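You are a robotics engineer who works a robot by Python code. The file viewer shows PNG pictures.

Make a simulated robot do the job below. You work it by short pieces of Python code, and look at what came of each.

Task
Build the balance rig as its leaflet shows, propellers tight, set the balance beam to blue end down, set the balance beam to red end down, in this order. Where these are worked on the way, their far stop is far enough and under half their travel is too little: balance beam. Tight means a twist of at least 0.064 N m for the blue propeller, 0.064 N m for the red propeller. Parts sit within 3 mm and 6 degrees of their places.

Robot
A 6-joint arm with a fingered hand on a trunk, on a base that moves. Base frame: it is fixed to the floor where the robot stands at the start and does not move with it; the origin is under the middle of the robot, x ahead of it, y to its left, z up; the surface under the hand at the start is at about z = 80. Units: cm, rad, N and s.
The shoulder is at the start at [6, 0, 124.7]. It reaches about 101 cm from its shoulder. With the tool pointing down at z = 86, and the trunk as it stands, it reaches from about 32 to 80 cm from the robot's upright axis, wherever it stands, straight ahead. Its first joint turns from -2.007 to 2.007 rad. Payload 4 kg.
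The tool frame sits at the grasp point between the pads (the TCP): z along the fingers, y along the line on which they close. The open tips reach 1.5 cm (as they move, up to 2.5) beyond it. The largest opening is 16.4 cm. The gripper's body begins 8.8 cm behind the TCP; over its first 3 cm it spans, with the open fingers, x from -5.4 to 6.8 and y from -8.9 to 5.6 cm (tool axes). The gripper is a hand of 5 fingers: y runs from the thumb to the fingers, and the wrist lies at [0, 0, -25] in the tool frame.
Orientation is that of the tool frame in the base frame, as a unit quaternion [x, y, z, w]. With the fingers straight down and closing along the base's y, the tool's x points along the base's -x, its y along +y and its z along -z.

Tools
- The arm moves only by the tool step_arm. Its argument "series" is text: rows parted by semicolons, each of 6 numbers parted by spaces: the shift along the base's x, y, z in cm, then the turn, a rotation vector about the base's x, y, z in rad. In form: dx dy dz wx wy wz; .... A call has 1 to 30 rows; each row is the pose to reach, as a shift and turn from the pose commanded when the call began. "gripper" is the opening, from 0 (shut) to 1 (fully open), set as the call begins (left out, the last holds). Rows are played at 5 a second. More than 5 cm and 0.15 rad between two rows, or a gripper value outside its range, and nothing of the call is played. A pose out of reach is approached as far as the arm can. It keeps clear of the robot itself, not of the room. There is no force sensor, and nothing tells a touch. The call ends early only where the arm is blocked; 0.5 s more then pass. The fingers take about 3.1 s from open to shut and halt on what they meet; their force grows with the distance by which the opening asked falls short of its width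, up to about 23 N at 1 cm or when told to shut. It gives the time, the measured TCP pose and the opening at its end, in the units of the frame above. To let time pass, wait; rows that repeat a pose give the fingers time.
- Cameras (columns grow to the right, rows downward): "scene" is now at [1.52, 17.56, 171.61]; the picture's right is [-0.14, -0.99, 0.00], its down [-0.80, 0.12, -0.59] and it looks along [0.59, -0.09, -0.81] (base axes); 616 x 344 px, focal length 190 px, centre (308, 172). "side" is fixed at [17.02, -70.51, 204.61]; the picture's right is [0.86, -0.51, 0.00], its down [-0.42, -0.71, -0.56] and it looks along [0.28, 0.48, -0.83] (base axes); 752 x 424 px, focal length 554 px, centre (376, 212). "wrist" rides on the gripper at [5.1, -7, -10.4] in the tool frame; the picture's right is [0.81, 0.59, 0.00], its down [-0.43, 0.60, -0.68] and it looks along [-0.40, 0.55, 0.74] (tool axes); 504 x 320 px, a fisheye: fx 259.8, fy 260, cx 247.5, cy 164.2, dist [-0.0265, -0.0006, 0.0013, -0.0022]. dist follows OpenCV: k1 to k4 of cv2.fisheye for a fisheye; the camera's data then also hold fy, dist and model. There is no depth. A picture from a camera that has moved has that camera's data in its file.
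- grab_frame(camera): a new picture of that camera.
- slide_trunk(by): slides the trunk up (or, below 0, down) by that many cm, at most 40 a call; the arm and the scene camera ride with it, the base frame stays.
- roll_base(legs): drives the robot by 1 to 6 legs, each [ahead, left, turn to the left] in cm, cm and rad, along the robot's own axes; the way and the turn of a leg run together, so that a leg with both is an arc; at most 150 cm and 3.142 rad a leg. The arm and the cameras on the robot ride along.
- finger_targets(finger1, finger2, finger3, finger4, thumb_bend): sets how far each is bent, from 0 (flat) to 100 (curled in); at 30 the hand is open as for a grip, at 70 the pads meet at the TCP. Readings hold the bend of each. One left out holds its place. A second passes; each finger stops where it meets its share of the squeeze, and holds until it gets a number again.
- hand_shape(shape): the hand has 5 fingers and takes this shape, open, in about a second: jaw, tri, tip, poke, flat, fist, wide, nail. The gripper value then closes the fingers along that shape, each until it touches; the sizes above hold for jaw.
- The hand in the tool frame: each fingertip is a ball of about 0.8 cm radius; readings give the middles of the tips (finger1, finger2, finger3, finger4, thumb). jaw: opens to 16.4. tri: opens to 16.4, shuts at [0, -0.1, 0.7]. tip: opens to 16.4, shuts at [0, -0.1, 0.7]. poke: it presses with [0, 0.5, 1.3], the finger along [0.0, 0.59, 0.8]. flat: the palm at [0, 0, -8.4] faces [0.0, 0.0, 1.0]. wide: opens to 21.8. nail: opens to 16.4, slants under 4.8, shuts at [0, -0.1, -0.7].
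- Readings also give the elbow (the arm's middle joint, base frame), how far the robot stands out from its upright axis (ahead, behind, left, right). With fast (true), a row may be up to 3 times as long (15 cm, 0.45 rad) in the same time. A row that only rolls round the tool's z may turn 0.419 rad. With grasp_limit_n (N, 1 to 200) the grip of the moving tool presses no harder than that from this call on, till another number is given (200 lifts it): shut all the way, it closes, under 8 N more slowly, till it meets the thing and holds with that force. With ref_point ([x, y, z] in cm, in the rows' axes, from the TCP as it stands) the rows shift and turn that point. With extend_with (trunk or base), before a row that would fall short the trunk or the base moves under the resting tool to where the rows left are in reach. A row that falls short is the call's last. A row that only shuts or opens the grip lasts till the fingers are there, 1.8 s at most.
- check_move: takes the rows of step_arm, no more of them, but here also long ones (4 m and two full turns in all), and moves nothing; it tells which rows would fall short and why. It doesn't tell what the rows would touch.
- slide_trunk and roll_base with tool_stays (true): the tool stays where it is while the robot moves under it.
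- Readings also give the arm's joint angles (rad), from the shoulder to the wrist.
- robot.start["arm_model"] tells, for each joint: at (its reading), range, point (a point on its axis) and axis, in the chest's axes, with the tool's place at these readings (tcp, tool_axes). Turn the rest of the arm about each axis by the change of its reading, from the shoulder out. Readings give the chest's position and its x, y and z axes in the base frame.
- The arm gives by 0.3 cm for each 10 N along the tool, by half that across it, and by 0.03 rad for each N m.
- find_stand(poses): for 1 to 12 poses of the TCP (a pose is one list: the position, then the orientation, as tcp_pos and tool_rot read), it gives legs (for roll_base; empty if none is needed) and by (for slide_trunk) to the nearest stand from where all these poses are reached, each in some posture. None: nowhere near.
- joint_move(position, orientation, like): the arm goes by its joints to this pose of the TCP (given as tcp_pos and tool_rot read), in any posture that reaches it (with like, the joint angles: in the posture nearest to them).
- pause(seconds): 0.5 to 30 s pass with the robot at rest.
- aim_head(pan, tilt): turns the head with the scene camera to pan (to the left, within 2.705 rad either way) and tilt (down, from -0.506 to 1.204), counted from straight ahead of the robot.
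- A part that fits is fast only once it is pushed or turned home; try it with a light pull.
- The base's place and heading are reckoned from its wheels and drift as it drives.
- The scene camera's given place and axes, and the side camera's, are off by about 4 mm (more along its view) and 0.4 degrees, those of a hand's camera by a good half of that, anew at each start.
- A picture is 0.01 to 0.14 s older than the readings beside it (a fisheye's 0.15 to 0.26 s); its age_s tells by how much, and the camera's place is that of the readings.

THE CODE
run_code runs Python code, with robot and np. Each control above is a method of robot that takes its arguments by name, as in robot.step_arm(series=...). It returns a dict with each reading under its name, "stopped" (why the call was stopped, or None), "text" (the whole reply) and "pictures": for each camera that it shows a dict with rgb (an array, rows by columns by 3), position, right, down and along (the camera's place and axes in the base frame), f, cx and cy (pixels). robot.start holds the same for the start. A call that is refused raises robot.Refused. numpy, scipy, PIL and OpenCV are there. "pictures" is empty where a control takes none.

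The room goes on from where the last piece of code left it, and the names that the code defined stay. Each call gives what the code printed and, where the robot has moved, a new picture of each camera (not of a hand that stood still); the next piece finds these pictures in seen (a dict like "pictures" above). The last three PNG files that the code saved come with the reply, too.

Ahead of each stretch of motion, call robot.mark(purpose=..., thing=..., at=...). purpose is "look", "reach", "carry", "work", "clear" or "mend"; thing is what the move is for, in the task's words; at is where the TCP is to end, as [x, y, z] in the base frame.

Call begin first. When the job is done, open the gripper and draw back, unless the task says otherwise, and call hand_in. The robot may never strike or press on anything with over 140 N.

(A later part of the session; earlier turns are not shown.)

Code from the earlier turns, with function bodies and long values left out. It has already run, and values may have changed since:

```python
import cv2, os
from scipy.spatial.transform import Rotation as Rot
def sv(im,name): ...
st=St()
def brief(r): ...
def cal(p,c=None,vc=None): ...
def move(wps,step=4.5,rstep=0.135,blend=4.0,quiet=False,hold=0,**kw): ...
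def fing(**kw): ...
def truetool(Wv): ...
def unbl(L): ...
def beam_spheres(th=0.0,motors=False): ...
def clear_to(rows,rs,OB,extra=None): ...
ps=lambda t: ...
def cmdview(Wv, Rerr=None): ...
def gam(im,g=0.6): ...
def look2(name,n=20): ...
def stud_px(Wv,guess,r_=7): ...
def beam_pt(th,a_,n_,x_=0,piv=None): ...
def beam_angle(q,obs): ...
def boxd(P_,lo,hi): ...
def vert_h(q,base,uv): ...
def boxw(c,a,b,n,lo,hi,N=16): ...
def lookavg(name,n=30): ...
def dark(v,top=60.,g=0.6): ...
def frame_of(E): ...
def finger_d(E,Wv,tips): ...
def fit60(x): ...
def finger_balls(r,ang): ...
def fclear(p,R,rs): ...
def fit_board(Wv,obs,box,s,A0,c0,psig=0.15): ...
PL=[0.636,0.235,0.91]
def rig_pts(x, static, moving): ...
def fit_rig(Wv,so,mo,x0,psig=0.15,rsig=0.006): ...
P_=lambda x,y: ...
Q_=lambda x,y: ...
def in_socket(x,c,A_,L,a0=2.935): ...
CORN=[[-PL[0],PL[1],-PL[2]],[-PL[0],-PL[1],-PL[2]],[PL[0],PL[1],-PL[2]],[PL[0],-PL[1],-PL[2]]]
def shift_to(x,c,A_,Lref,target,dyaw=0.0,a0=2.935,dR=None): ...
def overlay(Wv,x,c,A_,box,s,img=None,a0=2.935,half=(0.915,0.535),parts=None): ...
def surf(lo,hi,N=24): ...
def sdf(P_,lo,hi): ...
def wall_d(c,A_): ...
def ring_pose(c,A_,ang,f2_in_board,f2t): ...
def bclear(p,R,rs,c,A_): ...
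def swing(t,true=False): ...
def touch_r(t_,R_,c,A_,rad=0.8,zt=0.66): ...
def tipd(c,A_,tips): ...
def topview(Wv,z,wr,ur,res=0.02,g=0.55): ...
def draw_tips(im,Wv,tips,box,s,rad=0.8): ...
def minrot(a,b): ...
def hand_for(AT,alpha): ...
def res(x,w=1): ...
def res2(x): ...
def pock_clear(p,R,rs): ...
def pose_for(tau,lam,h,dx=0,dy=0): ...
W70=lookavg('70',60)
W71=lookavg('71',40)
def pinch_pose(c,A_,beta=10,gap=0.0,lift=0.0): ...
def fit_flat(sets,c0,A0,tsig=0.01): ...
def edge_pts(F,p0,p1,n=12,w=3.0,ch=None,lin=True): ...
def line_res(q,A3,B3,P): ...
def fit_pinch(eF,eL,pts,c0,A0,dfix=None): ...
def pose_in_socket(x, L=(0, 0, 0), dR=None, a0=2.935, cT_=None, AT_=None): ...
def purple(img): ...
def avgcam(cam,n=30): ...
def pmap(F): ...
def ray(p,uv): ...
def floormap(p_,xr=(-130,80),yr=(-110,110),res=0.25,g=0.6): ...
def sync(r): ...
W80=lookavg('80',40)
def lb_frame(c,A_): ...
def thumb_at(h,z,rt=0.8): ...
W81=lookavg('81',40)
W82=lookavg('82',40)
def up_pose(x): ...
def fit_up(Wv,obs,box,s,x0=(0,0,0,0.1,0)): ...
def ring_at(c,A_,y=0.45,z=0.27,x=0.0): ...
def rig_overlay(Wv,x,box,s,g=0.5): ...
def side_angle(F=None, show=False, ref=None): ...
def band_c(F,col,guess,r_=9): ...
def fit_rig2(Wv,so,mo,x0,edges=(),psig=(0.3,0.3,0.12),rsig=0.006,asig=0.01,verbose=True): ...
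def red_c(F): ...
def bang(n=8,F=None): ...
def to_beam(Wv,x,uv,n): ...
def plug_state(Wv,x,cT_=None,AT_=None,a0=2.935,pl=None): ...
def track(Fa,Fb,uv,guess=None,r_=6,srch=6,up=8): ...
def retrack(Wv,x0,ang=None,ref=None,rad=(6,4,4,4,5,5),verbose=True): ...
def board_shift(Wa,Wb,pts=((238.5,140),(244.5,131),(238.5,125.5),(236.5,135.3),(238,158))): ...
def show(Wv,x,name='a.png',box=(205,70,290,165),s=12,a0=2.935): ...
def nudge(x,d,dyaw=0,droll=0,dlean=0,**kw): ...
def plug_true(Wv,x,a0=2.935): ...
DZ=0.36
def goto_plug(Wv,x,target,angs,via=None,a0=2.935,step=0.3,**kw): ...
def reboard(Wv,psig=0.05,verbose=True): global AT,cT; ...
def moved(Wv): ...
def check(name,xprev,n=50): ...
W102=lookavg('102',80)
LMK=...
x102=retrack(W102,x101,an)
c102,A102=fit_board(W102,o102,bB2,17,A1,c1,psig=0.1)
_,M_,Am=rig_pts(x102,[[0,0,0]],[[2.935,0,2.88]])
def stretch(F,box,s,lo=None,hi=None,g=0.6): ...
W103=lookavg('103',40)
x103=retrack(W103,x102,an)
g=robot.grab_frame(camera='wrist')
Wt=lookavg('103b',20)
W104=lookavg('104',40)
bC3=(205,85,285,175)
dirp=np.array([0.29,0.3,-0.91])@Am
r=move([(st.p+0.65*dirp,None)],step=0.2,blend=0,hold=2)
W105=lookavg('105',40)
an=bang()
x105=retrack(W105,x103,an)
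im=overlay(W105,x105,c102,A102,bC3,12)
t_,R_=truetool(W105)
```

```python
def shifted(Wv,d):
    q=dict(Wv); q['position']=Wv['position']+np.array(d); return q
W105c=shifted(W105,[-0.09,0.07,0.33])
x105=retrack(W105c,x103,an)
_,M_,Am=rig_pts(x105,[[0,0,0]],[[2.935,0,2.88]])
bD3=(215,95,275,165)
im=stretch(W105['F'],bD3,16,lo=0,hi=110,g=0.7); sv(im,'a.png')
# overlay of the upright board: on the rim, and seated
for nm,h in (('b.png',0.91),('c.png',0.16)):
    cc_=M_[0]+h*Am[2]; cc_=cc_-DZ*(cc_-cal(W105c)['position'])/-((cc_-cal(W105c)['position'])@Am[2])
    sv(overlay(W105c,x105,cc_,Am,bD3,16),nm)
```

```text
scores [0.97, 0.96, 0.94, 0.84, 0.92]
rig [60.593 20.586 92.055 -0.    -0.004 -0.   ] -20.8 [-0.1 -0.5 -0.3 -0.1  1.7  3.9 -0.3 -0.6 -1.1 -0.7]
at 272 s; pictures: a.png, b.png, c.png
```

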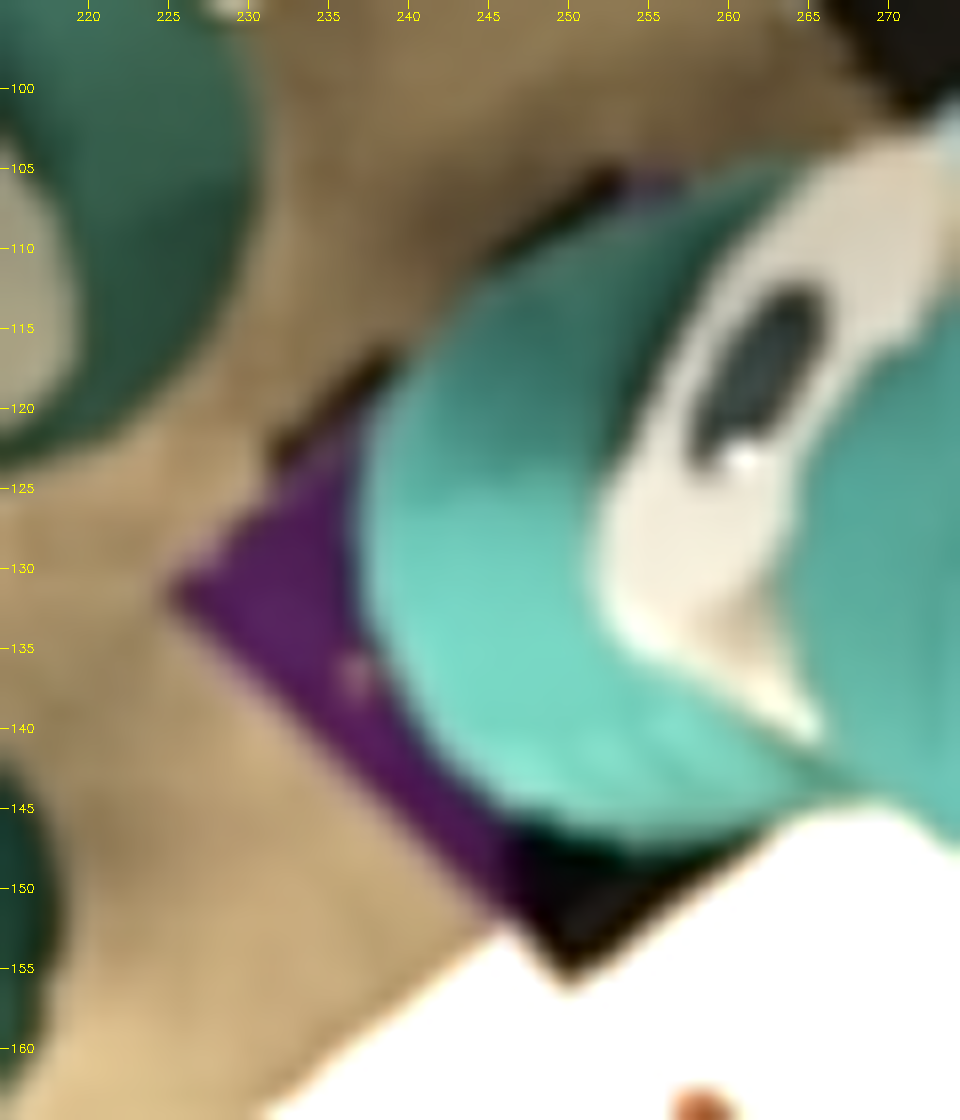

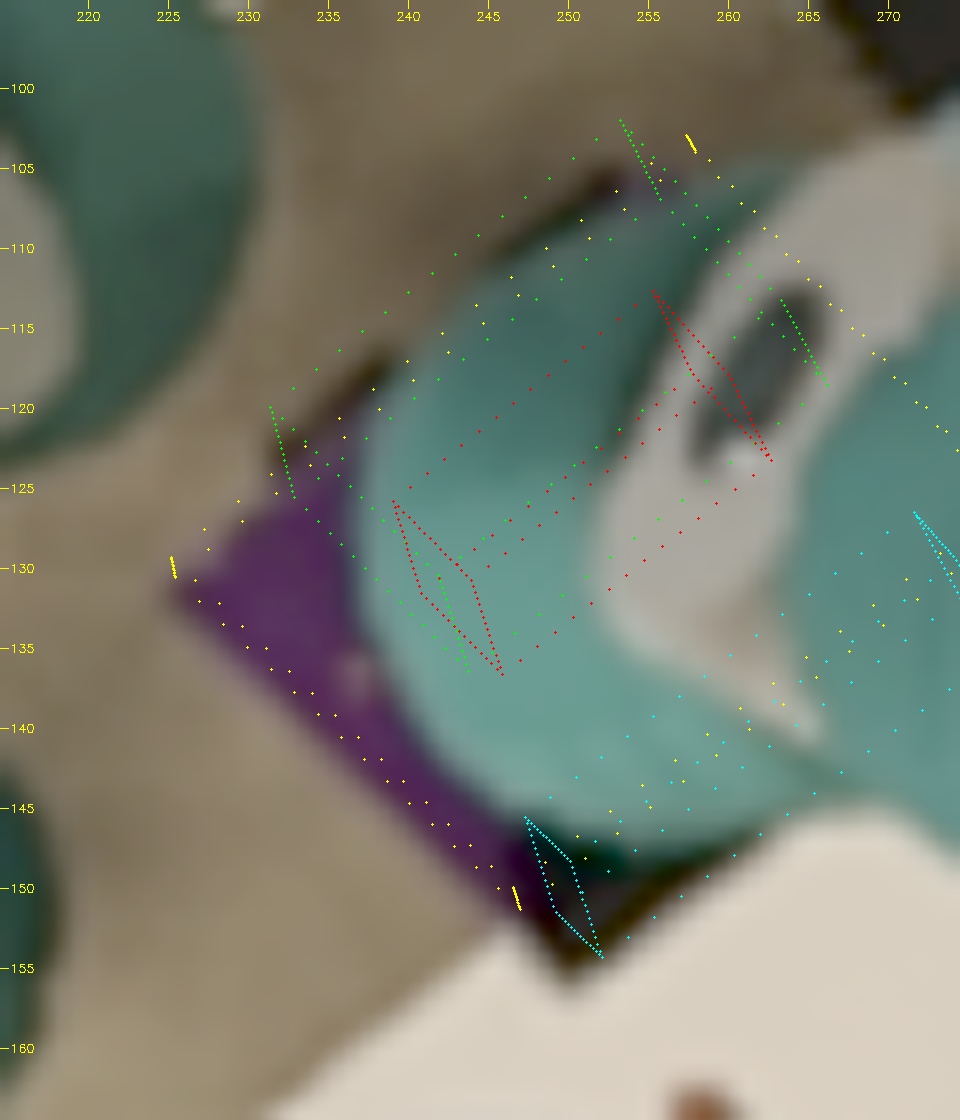

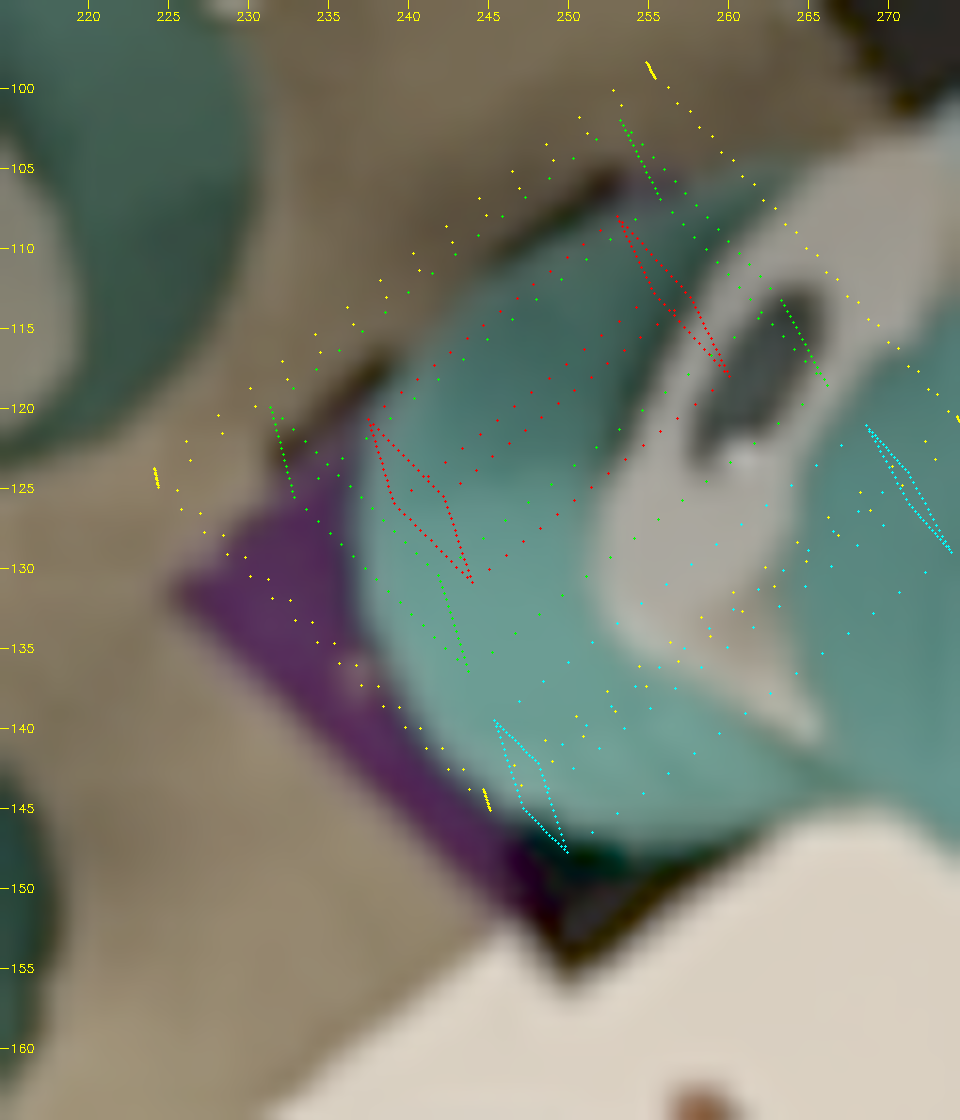

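```python
robot.mark(purpose='look',thing='purple board',at=[float(v) for v in (st.p-0.85*dirp).round(1)])
r=move([(st.p-0.85*dirp,None)],step=0.2,blend=0,hold=1,quiet=True)
r=fing(finger1=58)
W106=lookavg('106',50); an=bang(); print('BEAM',an)
x106=retrack(W106,x103,an)
im=overlay(W106,x106,c102,A102,bC3,12); sv(im,'a.png')
bD3=(215,90,285,165)
sv(stretch(W106['F'],bD3,15,lo=0,hi=150,g=0.7),'b.png')
```

```text
t 274.3 tcp [53.06, 36.65, 97.13] rot [0.645, 0.761, -0.045, 0.064] open 1.23 stopped None
  err [-0.461 -0.019  0.051] rot err(mrad) [ 2.787 -0.396  8.455] joints [-0.724, 0.813, 0.0, 1.489, -0.176, 0.915, 0.665]
  bend [65.0, 60.0, 60.0, 62.0, 61.0] tips [[1.74, -0.64, 0.61], [1.69, 2.27, 0.68], [-1.65, 2.3, 0.73], [-2.31, -0.76, 0.71], [0.03, -2.65, 0.63]]
camtool err [-0.559  0.041  0.005] [3.018 1.483 9.433]
BEAM -20.77
scores [0.97, 0.95, 0.82, 0.95, 0.91]
rig [60.734 20.62  92.133 -0.002  0.    -0.001] -20.8 [ 0.1 -0.2  0.5 -0.1 -0.8  1.6  0.1 -0.9 -0.2  0.4]
at 274 s; pictures: scene, wrist, side, a.png, b.png
```

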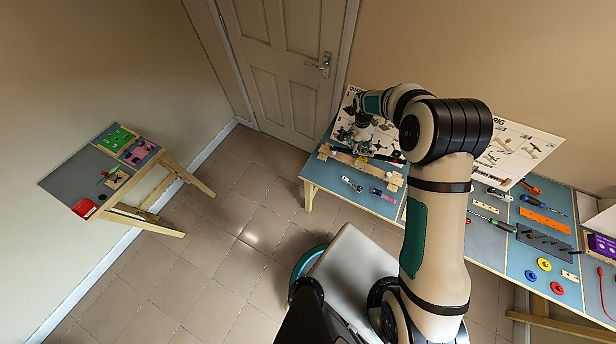

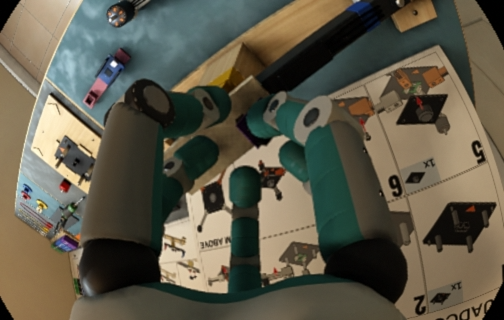

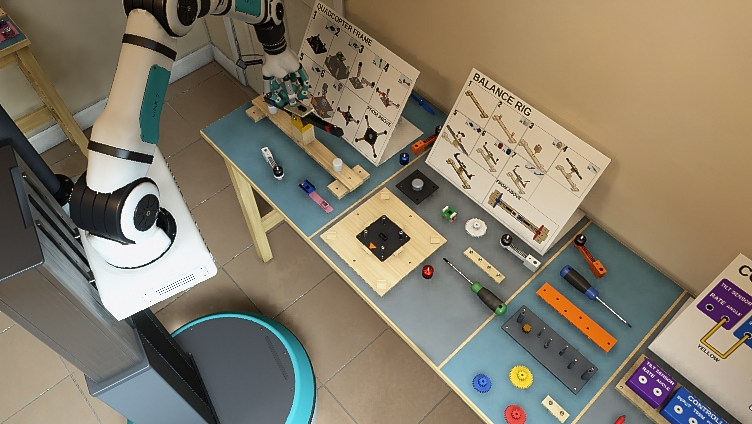

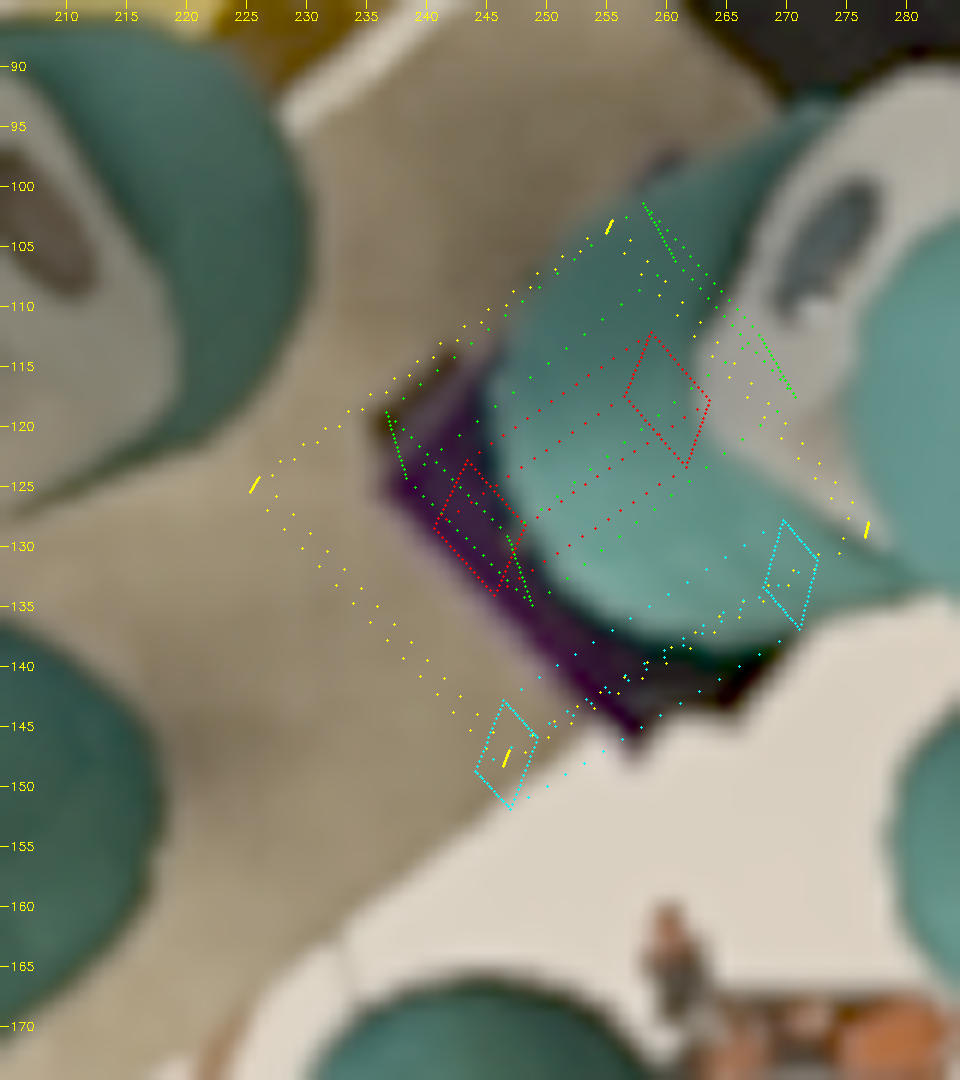

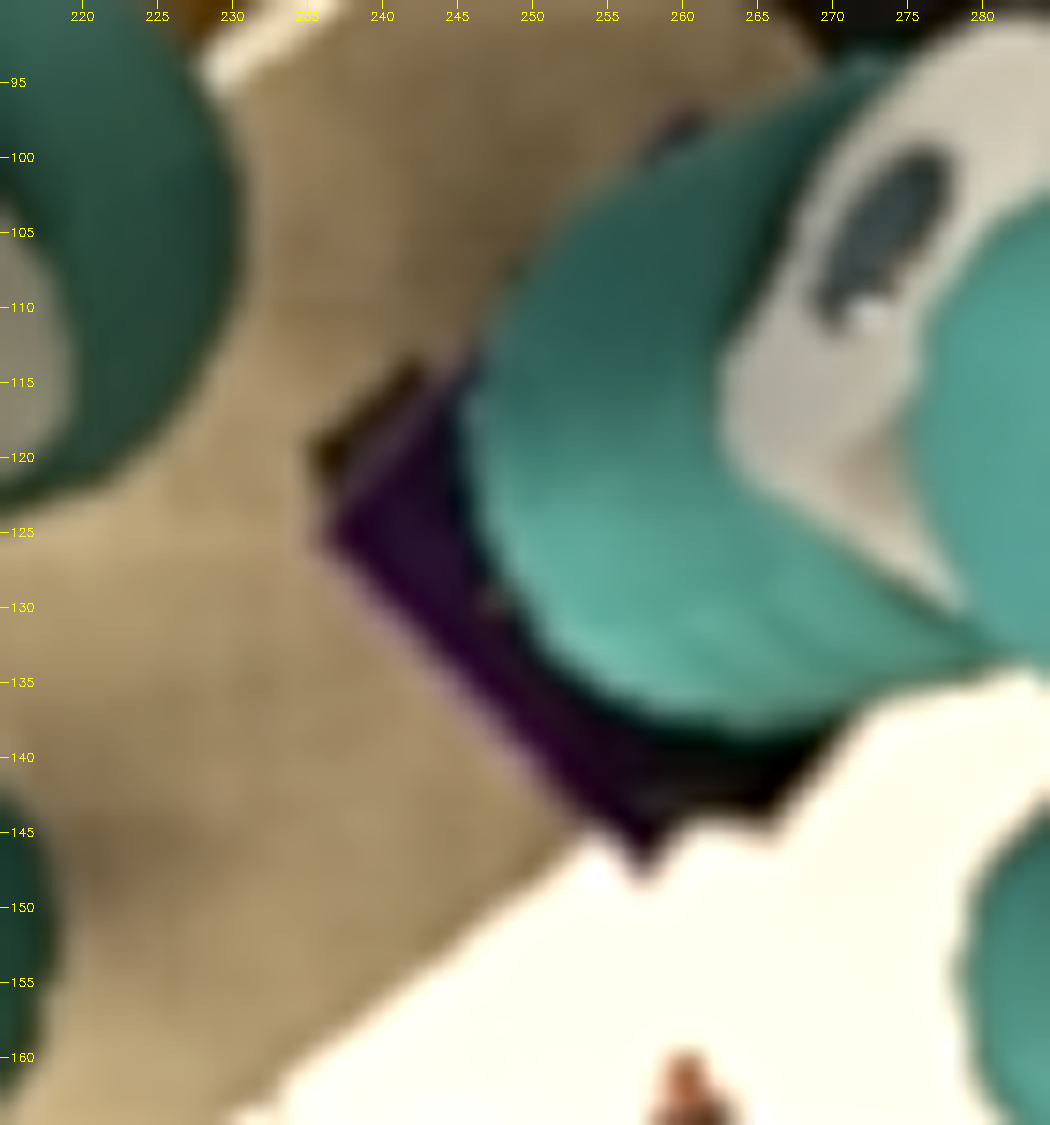

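```python
o106=[([-1.19,-.98,0],(322,540),.8),([-1.19,.98,0],(642,885),.8),([-.92,.95,.67],(775,845),.8),([1.19,-.98,-.12],(692,103),.6),(LMK['d7'],(492,595),1)]
_,M_,Am=rig_pts(x106,[[0,0,0]],[[2.935,0,2.88]])
A0=Rot.from_rotvec(np.radians(-20)*np.cross(Am[0],Am[2])).apply(Am)
cc_=M_[0]+0.75*Am[2]+0.3*Am[0]; cc_=cc_-DZ*(cc_-cal(W106)['position'])/-((cc_-cal(W106)['position'])@Am[2])
c106,A106=fit_board(W106,o106,bD3,15,A0,cc_,psig=0.15)
t_,R_=truetool(W106); cT=R_.inv().apply(c106-t_); AT=R_.inv().apply(A106)
L,ang=plug_true(W106,x106); print((L+(np.array(CORN)+[0,0,PL[2]])@A106@Am.T).round(2))
for nm,tp in zip(['f1','f2','f3','f4','th'],st.last['fingertips']):
    X=t_+R_.apply(tp); Lb=(X-c106)@A106.T
    print(nm,'in board',Lb.round(2),'pcb d',boxd(Lb[None],[-1.19,-.98,-.16],[1.19,.98,0]).round(2),'hdr',boxd(Lb[None],[-.92,.68,0],[.92,.95,.67]).round(2))
im=overlay(W106,x106,c106,A106,bD3,15); draw_tips(im,W106,np.array(st.last['fingertips']),bD3,15); sv(im,'a.png')
```

```text
board [-0.137 -0.014  0.067 -0.141 -0.126  0.017] [-0.  -0.2 -0.  -0.2 -0.3 -0.2 -0.1  0.1  0.5  0.9]
PLUG [-0.166 -0.078  0.028] yaw,roll,lean [  3.6 -28.   -5.4]
[[-0.72  0.12  0.36]
 [-0.72 -0.35  0.32]
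 [ 0.39  0.19 -0.26]
 [ 0.39 -0.28 -0.3 ]]
f1 in board [-0.41 -0.79  1.89] pcb d [1.89] hdr [1.91]
f2 in board [-0.35  2.1   1.5 ] pcb d [1.87] hdr [1.42]
f3 in board [-2.83  1.94 -0.73] pcb d [1.99] hdr [2.27]
f4 in board [-3.39 -1.14 -0.83] pcb d [2.31] hdr [3.18]
th in board [-1.72 -2.88  0.96] pcb d [2.19] hdr [3.66]
at 274 s; pictures: a.png
```

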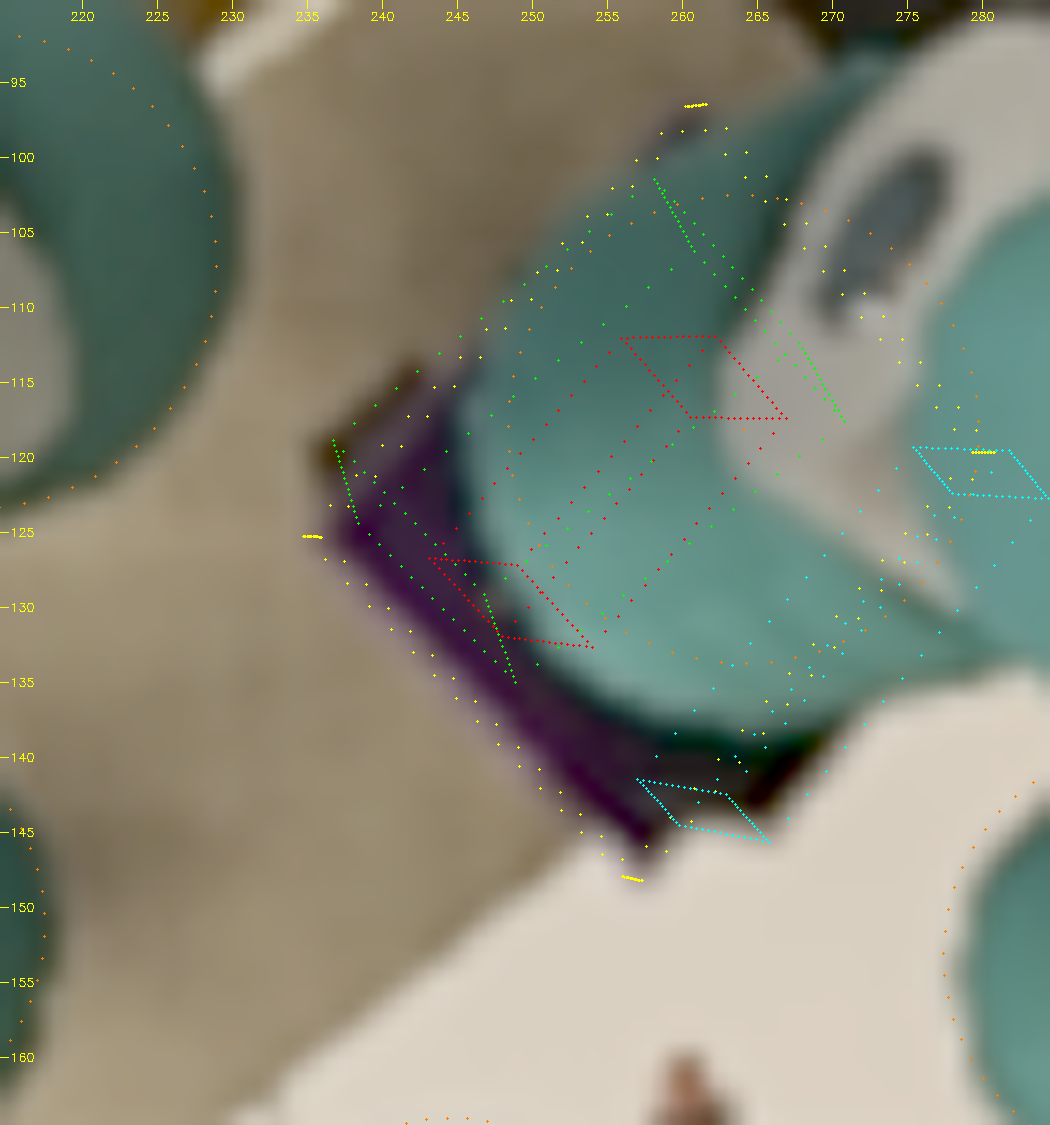

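```python
def crops(names,box,s,hi=60,g=0.8,ncol=3):
    ims=[]
    for nm in names:
        Wv=globals()[nm]; F=Wv.get('F',Wv['rgb']); im=stretch(F,box,s,lo=0,hi=hi,g=g); cv2.putText(im,nm,(40,50),0,0.8,(255,0,0),2); ims.append(im)
    while len(ims)%ncol: ims.append(ims[0]*0)
    return np.vstack([np.hstack(ims[i:i+ncol]) for i in range(0,len(ims),ncol)])
sv(crops(['W58','W59','W60','W61','W62','W63','W64','W65','W66'],(215,105,285,180),6,hi=90),'a.png')
sv(crops(['W80','W81','W82','W83','W84','W85','W86','W87','W88'],(205,95,295,185),5,hi=140),'b.png')
sv(crops(['W67','W68','W69','W70','W71','W72','W73','W74','W75'],(205,95,295,185),5,hi=140),'c.png')
```

```text
at 274 s; pictures: a.png, b.png, c.png
```

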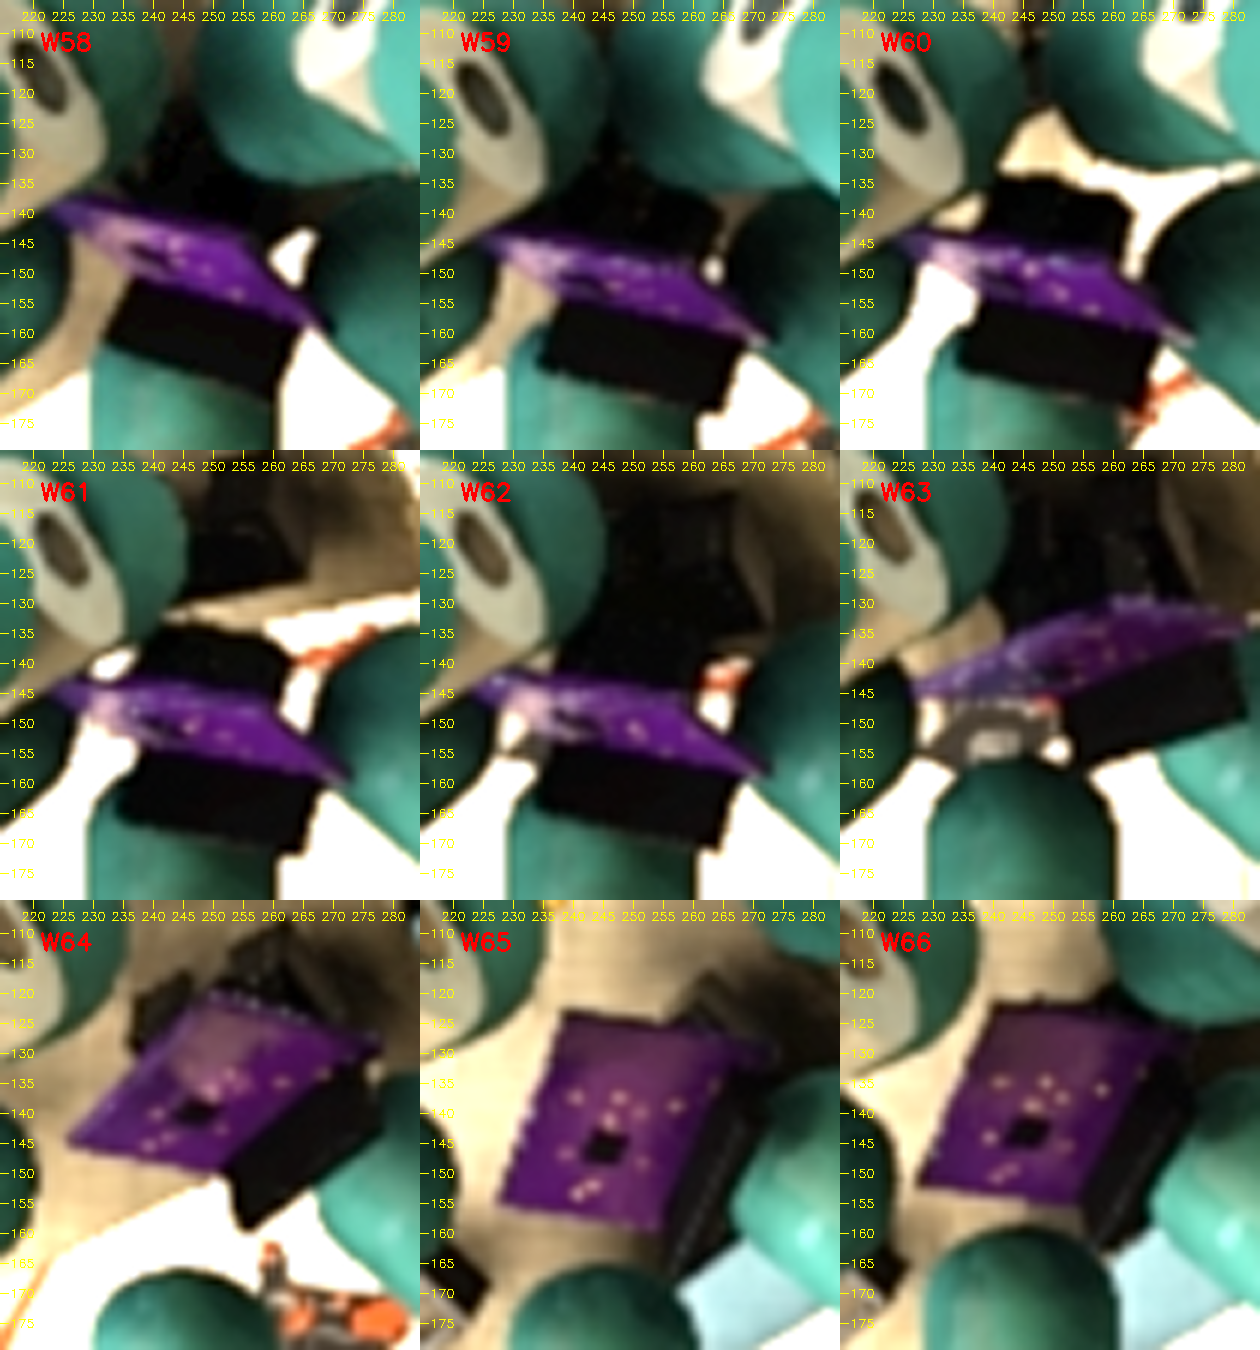

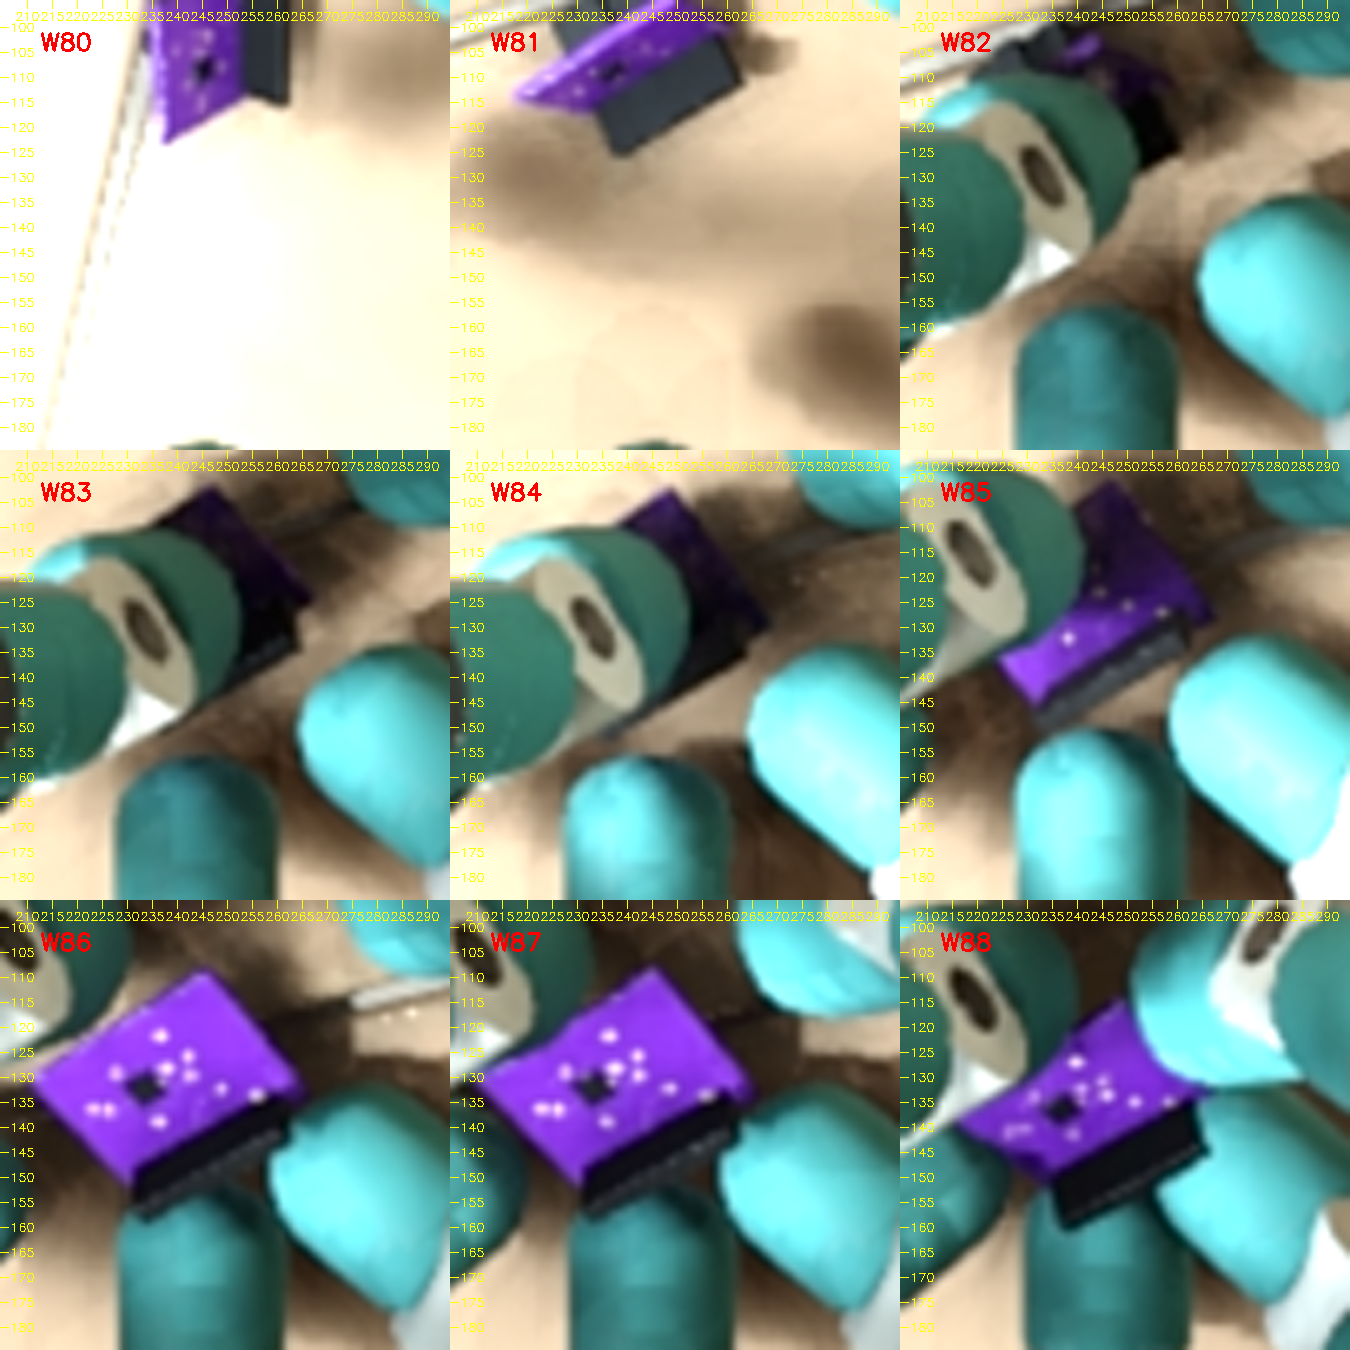

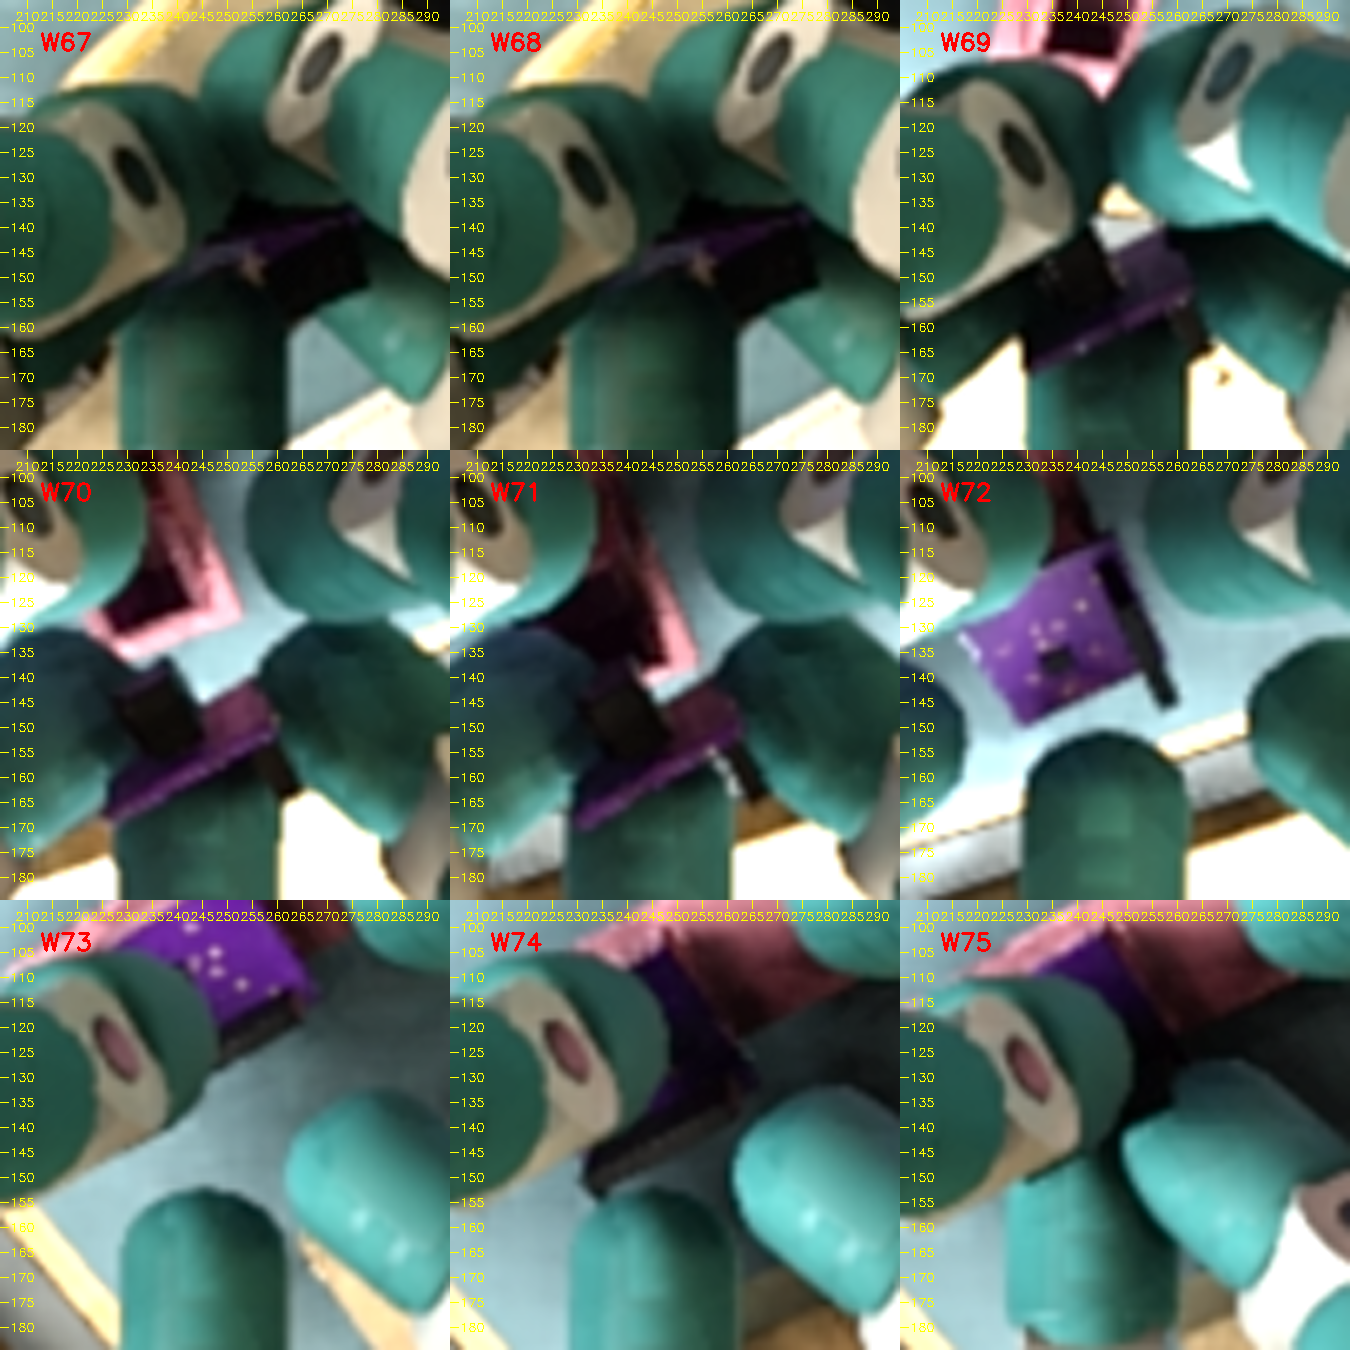

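```python
a_=stretch(W81.get('F',W81['rgb']),(208,70,270,130),12,lo=10,hi=120,g=0.9); b_=stretch(W80.get('F',W80['rgb']),(212,70,274,130),12,lo=10,hi=120,g=0.9)
sv(np.hstack([a_,b_]),'a.png')
a_=stretch(W70.get('F',W70['rgb']),(218,128,270,174),14,lo=0,hi=60,g=0.8); b_=stretch(W71.get('F',W71['rgb']),(218,128,270,174),14,lo=0,hi=60,g=0.8)
sv(np.hstack([a_,b_]),'b.png')
sv(stretch(W82.get('F',W82['rgb']),(210,80,272,130),16,lo=0,hi=120,g=0.8),'c.png')
print('F' in W81,'F' in W70)
```

```text
True True
at 274 s; pictures: a.png, b.png, c.png
```

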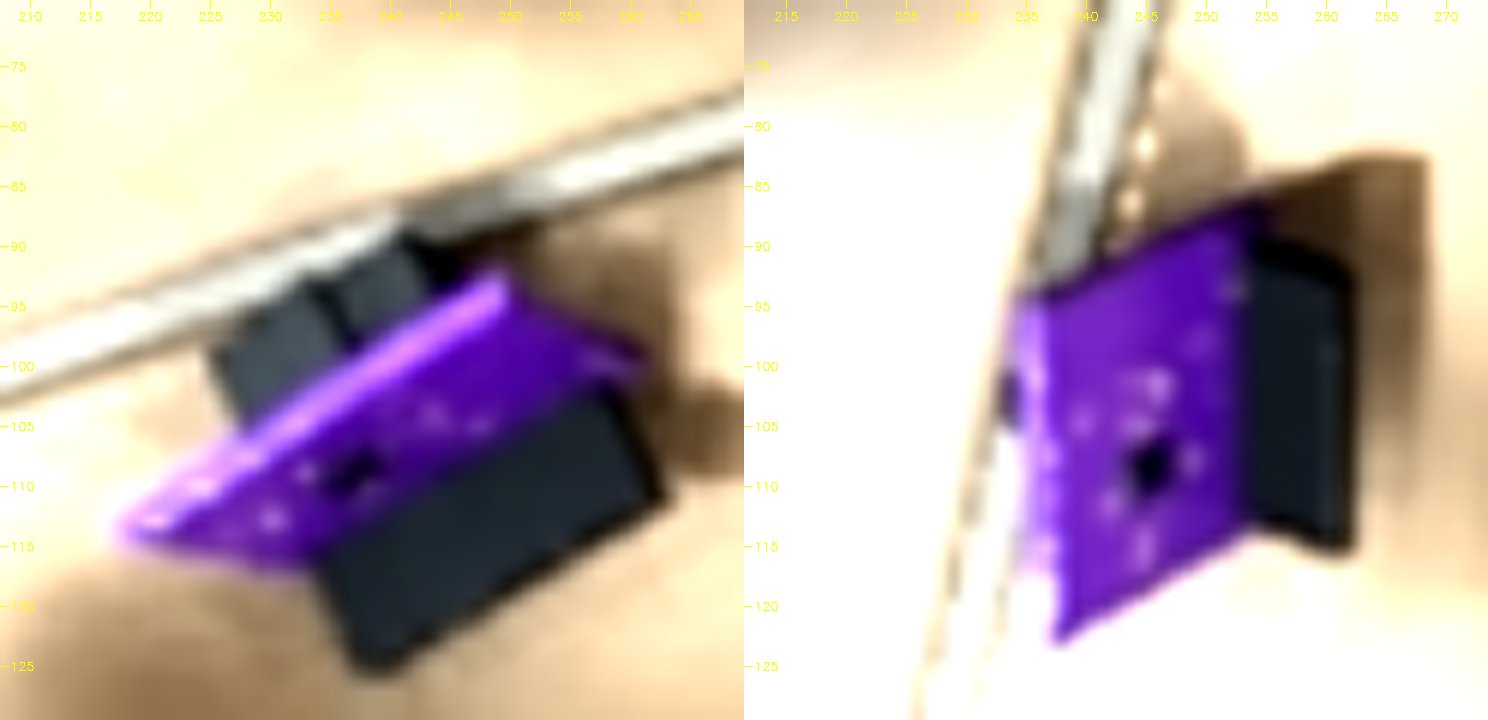

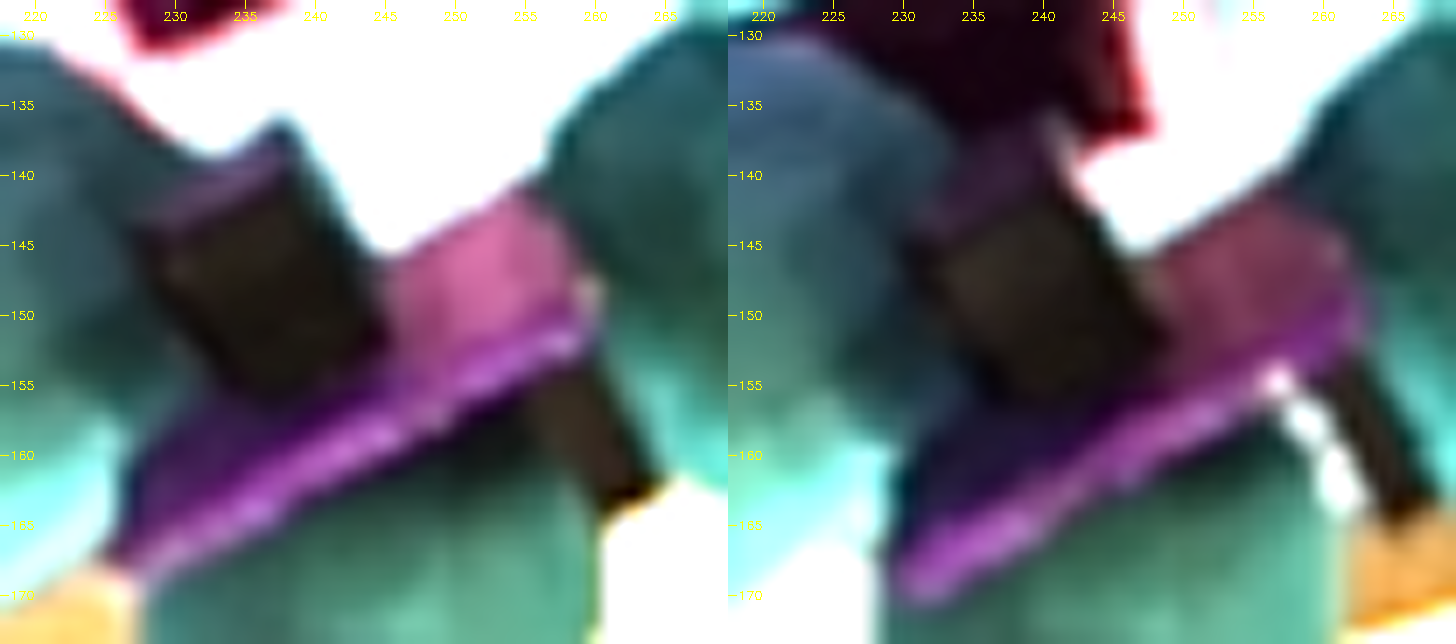

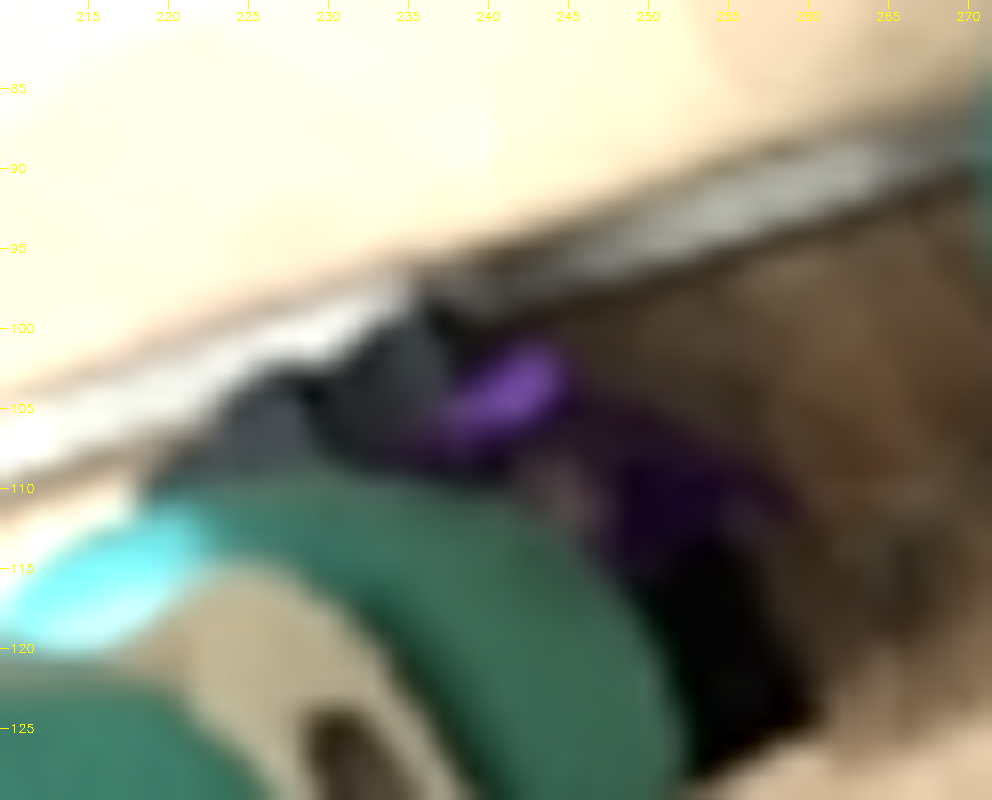

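```python
t5,R5=truetool(W105c); _,M5,Am=rig_pts(x102,[[0,0,0]],[[2.935,0,2.88]]); M5=M5[0]
for tp in ([0.92,-0.26,0.66],[0.6,-0.16,0.62]):
    print('ball in model socket frame',((t5+R5.apply(tp)-M5)@Am.T).round(2))
print('camera',((cal(W105c)['position']-M5)@Am.T).round(2))
print('board102 centre',((c102-M5)@Am.T).round(2),'board106 centre',((c106-M5)@Am.T).round(2))
for nm,Wv,x in (('102',W102,x102),('103',W103,x103),('105',W105c,x105),('106',W106,x106)):
    _,Mx,_=rig_pts(x,[[0,0,0]],[[2.935,0,2.88]]); print(nm,((Mx[0]-M5)@Am.T).round(2))
t6,R6=truetool(W106)
print('tool now',((t6-M5)@Am.T).round(2)); 
for tp in st.last['fingertips']: print(((t6+R6.apply(tp)-M5)@Am.T).round(2))
E=c106+np.array([-1.19,0,0])@A106; print('edge',((E-M5)@Am.T).round(2))
```

```text
ball in model socket frame [ 0.31 -0.69  2.23]
ball in model socket frame [-0.02 -0.61  2.2 ]
camera [ 2.49 -7.22 14.13]
board102 centre [-0.26 -0.41  1.17] board106 centre [ 0.32 -0.27  1.12]
102 [0. 0. 0.]
103 [-0.   -0.05 -0.06]
105 [-0.02 -0.08 -0.14]
106 [-0.02  0.07 -0.06]
tool now [-0.95 -0.66  3.12]
[ 0.9  -1.22  2.88]
[0.74 1.68 2.8 ]
[-2.52  1.57  2.06]
[-3.03 -1.52  1.95]
[-0.67 -3.3   2.51]
edge [-0.71 -0.33  1.7 ]
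at 274 s; pictures: none, as the robot has not moved
```

```python
EDG=M5+np.array([-0.775,-0.19,1.45])@Am
f4t=np.array([1.25*np.cos(np.radians(198)),1.25*np.sin(np.radians(198)),0.68])
d=EDG+np.array([0.0,-0.13,1.3])@Am-(t6+R6.apply(f4t)); print((d@Am.T).round(2))
robot.mark(purpose='work',thing='purple board',at=[float(v) for v in (st.p+d).round(1)])
r=move([(st.p+d,None)],step=0.7,blend=0,hold=1,quiet=True)
r=robot.finger_targets(finger4=68); r=robot.pause(seconds=0.6); st.last=r; brief(r)
W107=lookavg('107',50); an=bang(); print('BEAM',an)
x107=retrack(W107,x106,an)
bD4=(195,95,275,180)
im=overlay(W107,x107,c106,A106,bD4,13); draw_tips(im,W107,np.array(st.last['fingertips']),bD4,13); sv(im,'a.png')
sv(stretch(W107['F'],bD4,13,lo=0,hi=150,g=0.6),'b.png')
```

```text
[1.18 0.78 0.54]
t 277.8 tcp [53.53, 38.2, 97.14] rot [0.645, 0.76, -0.045, 0.064] open 2.14 stopped None
  err [-0.481  0.1   -0.024] rot err(mrad) [ 2.696 -0.525  7.166] joints [-0.735, 0.843, 0.0, 1.429, -0.171, 0.944, 0.67]
  bend [57.0, 60.0, 60.0, 70.0, 61.0] tips [[3.28, -1.04, 0.72], [1.69, 2.27, 0.68], [-1.65, 2.3, 0.73], [-0.88, -0.35, 0.5], [0.03, -2.65, 0.63]]
camtool err [-0.364  0.068  0.207] [3.24  0.56  8.852]
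BEAM -20.75
scores [0.99, 0.99, 0.87, 0.93, 0.95]
rig [60.732 20.615 92.143 -0.002  0.002 -0.001] -20.7 [ 0.3 -0.   0.3  0.2 -1.1  0.  -0.1 -1.   0.   0.5]
at 279 s; pictures: scene, wrist, side, a.png, b.png
```

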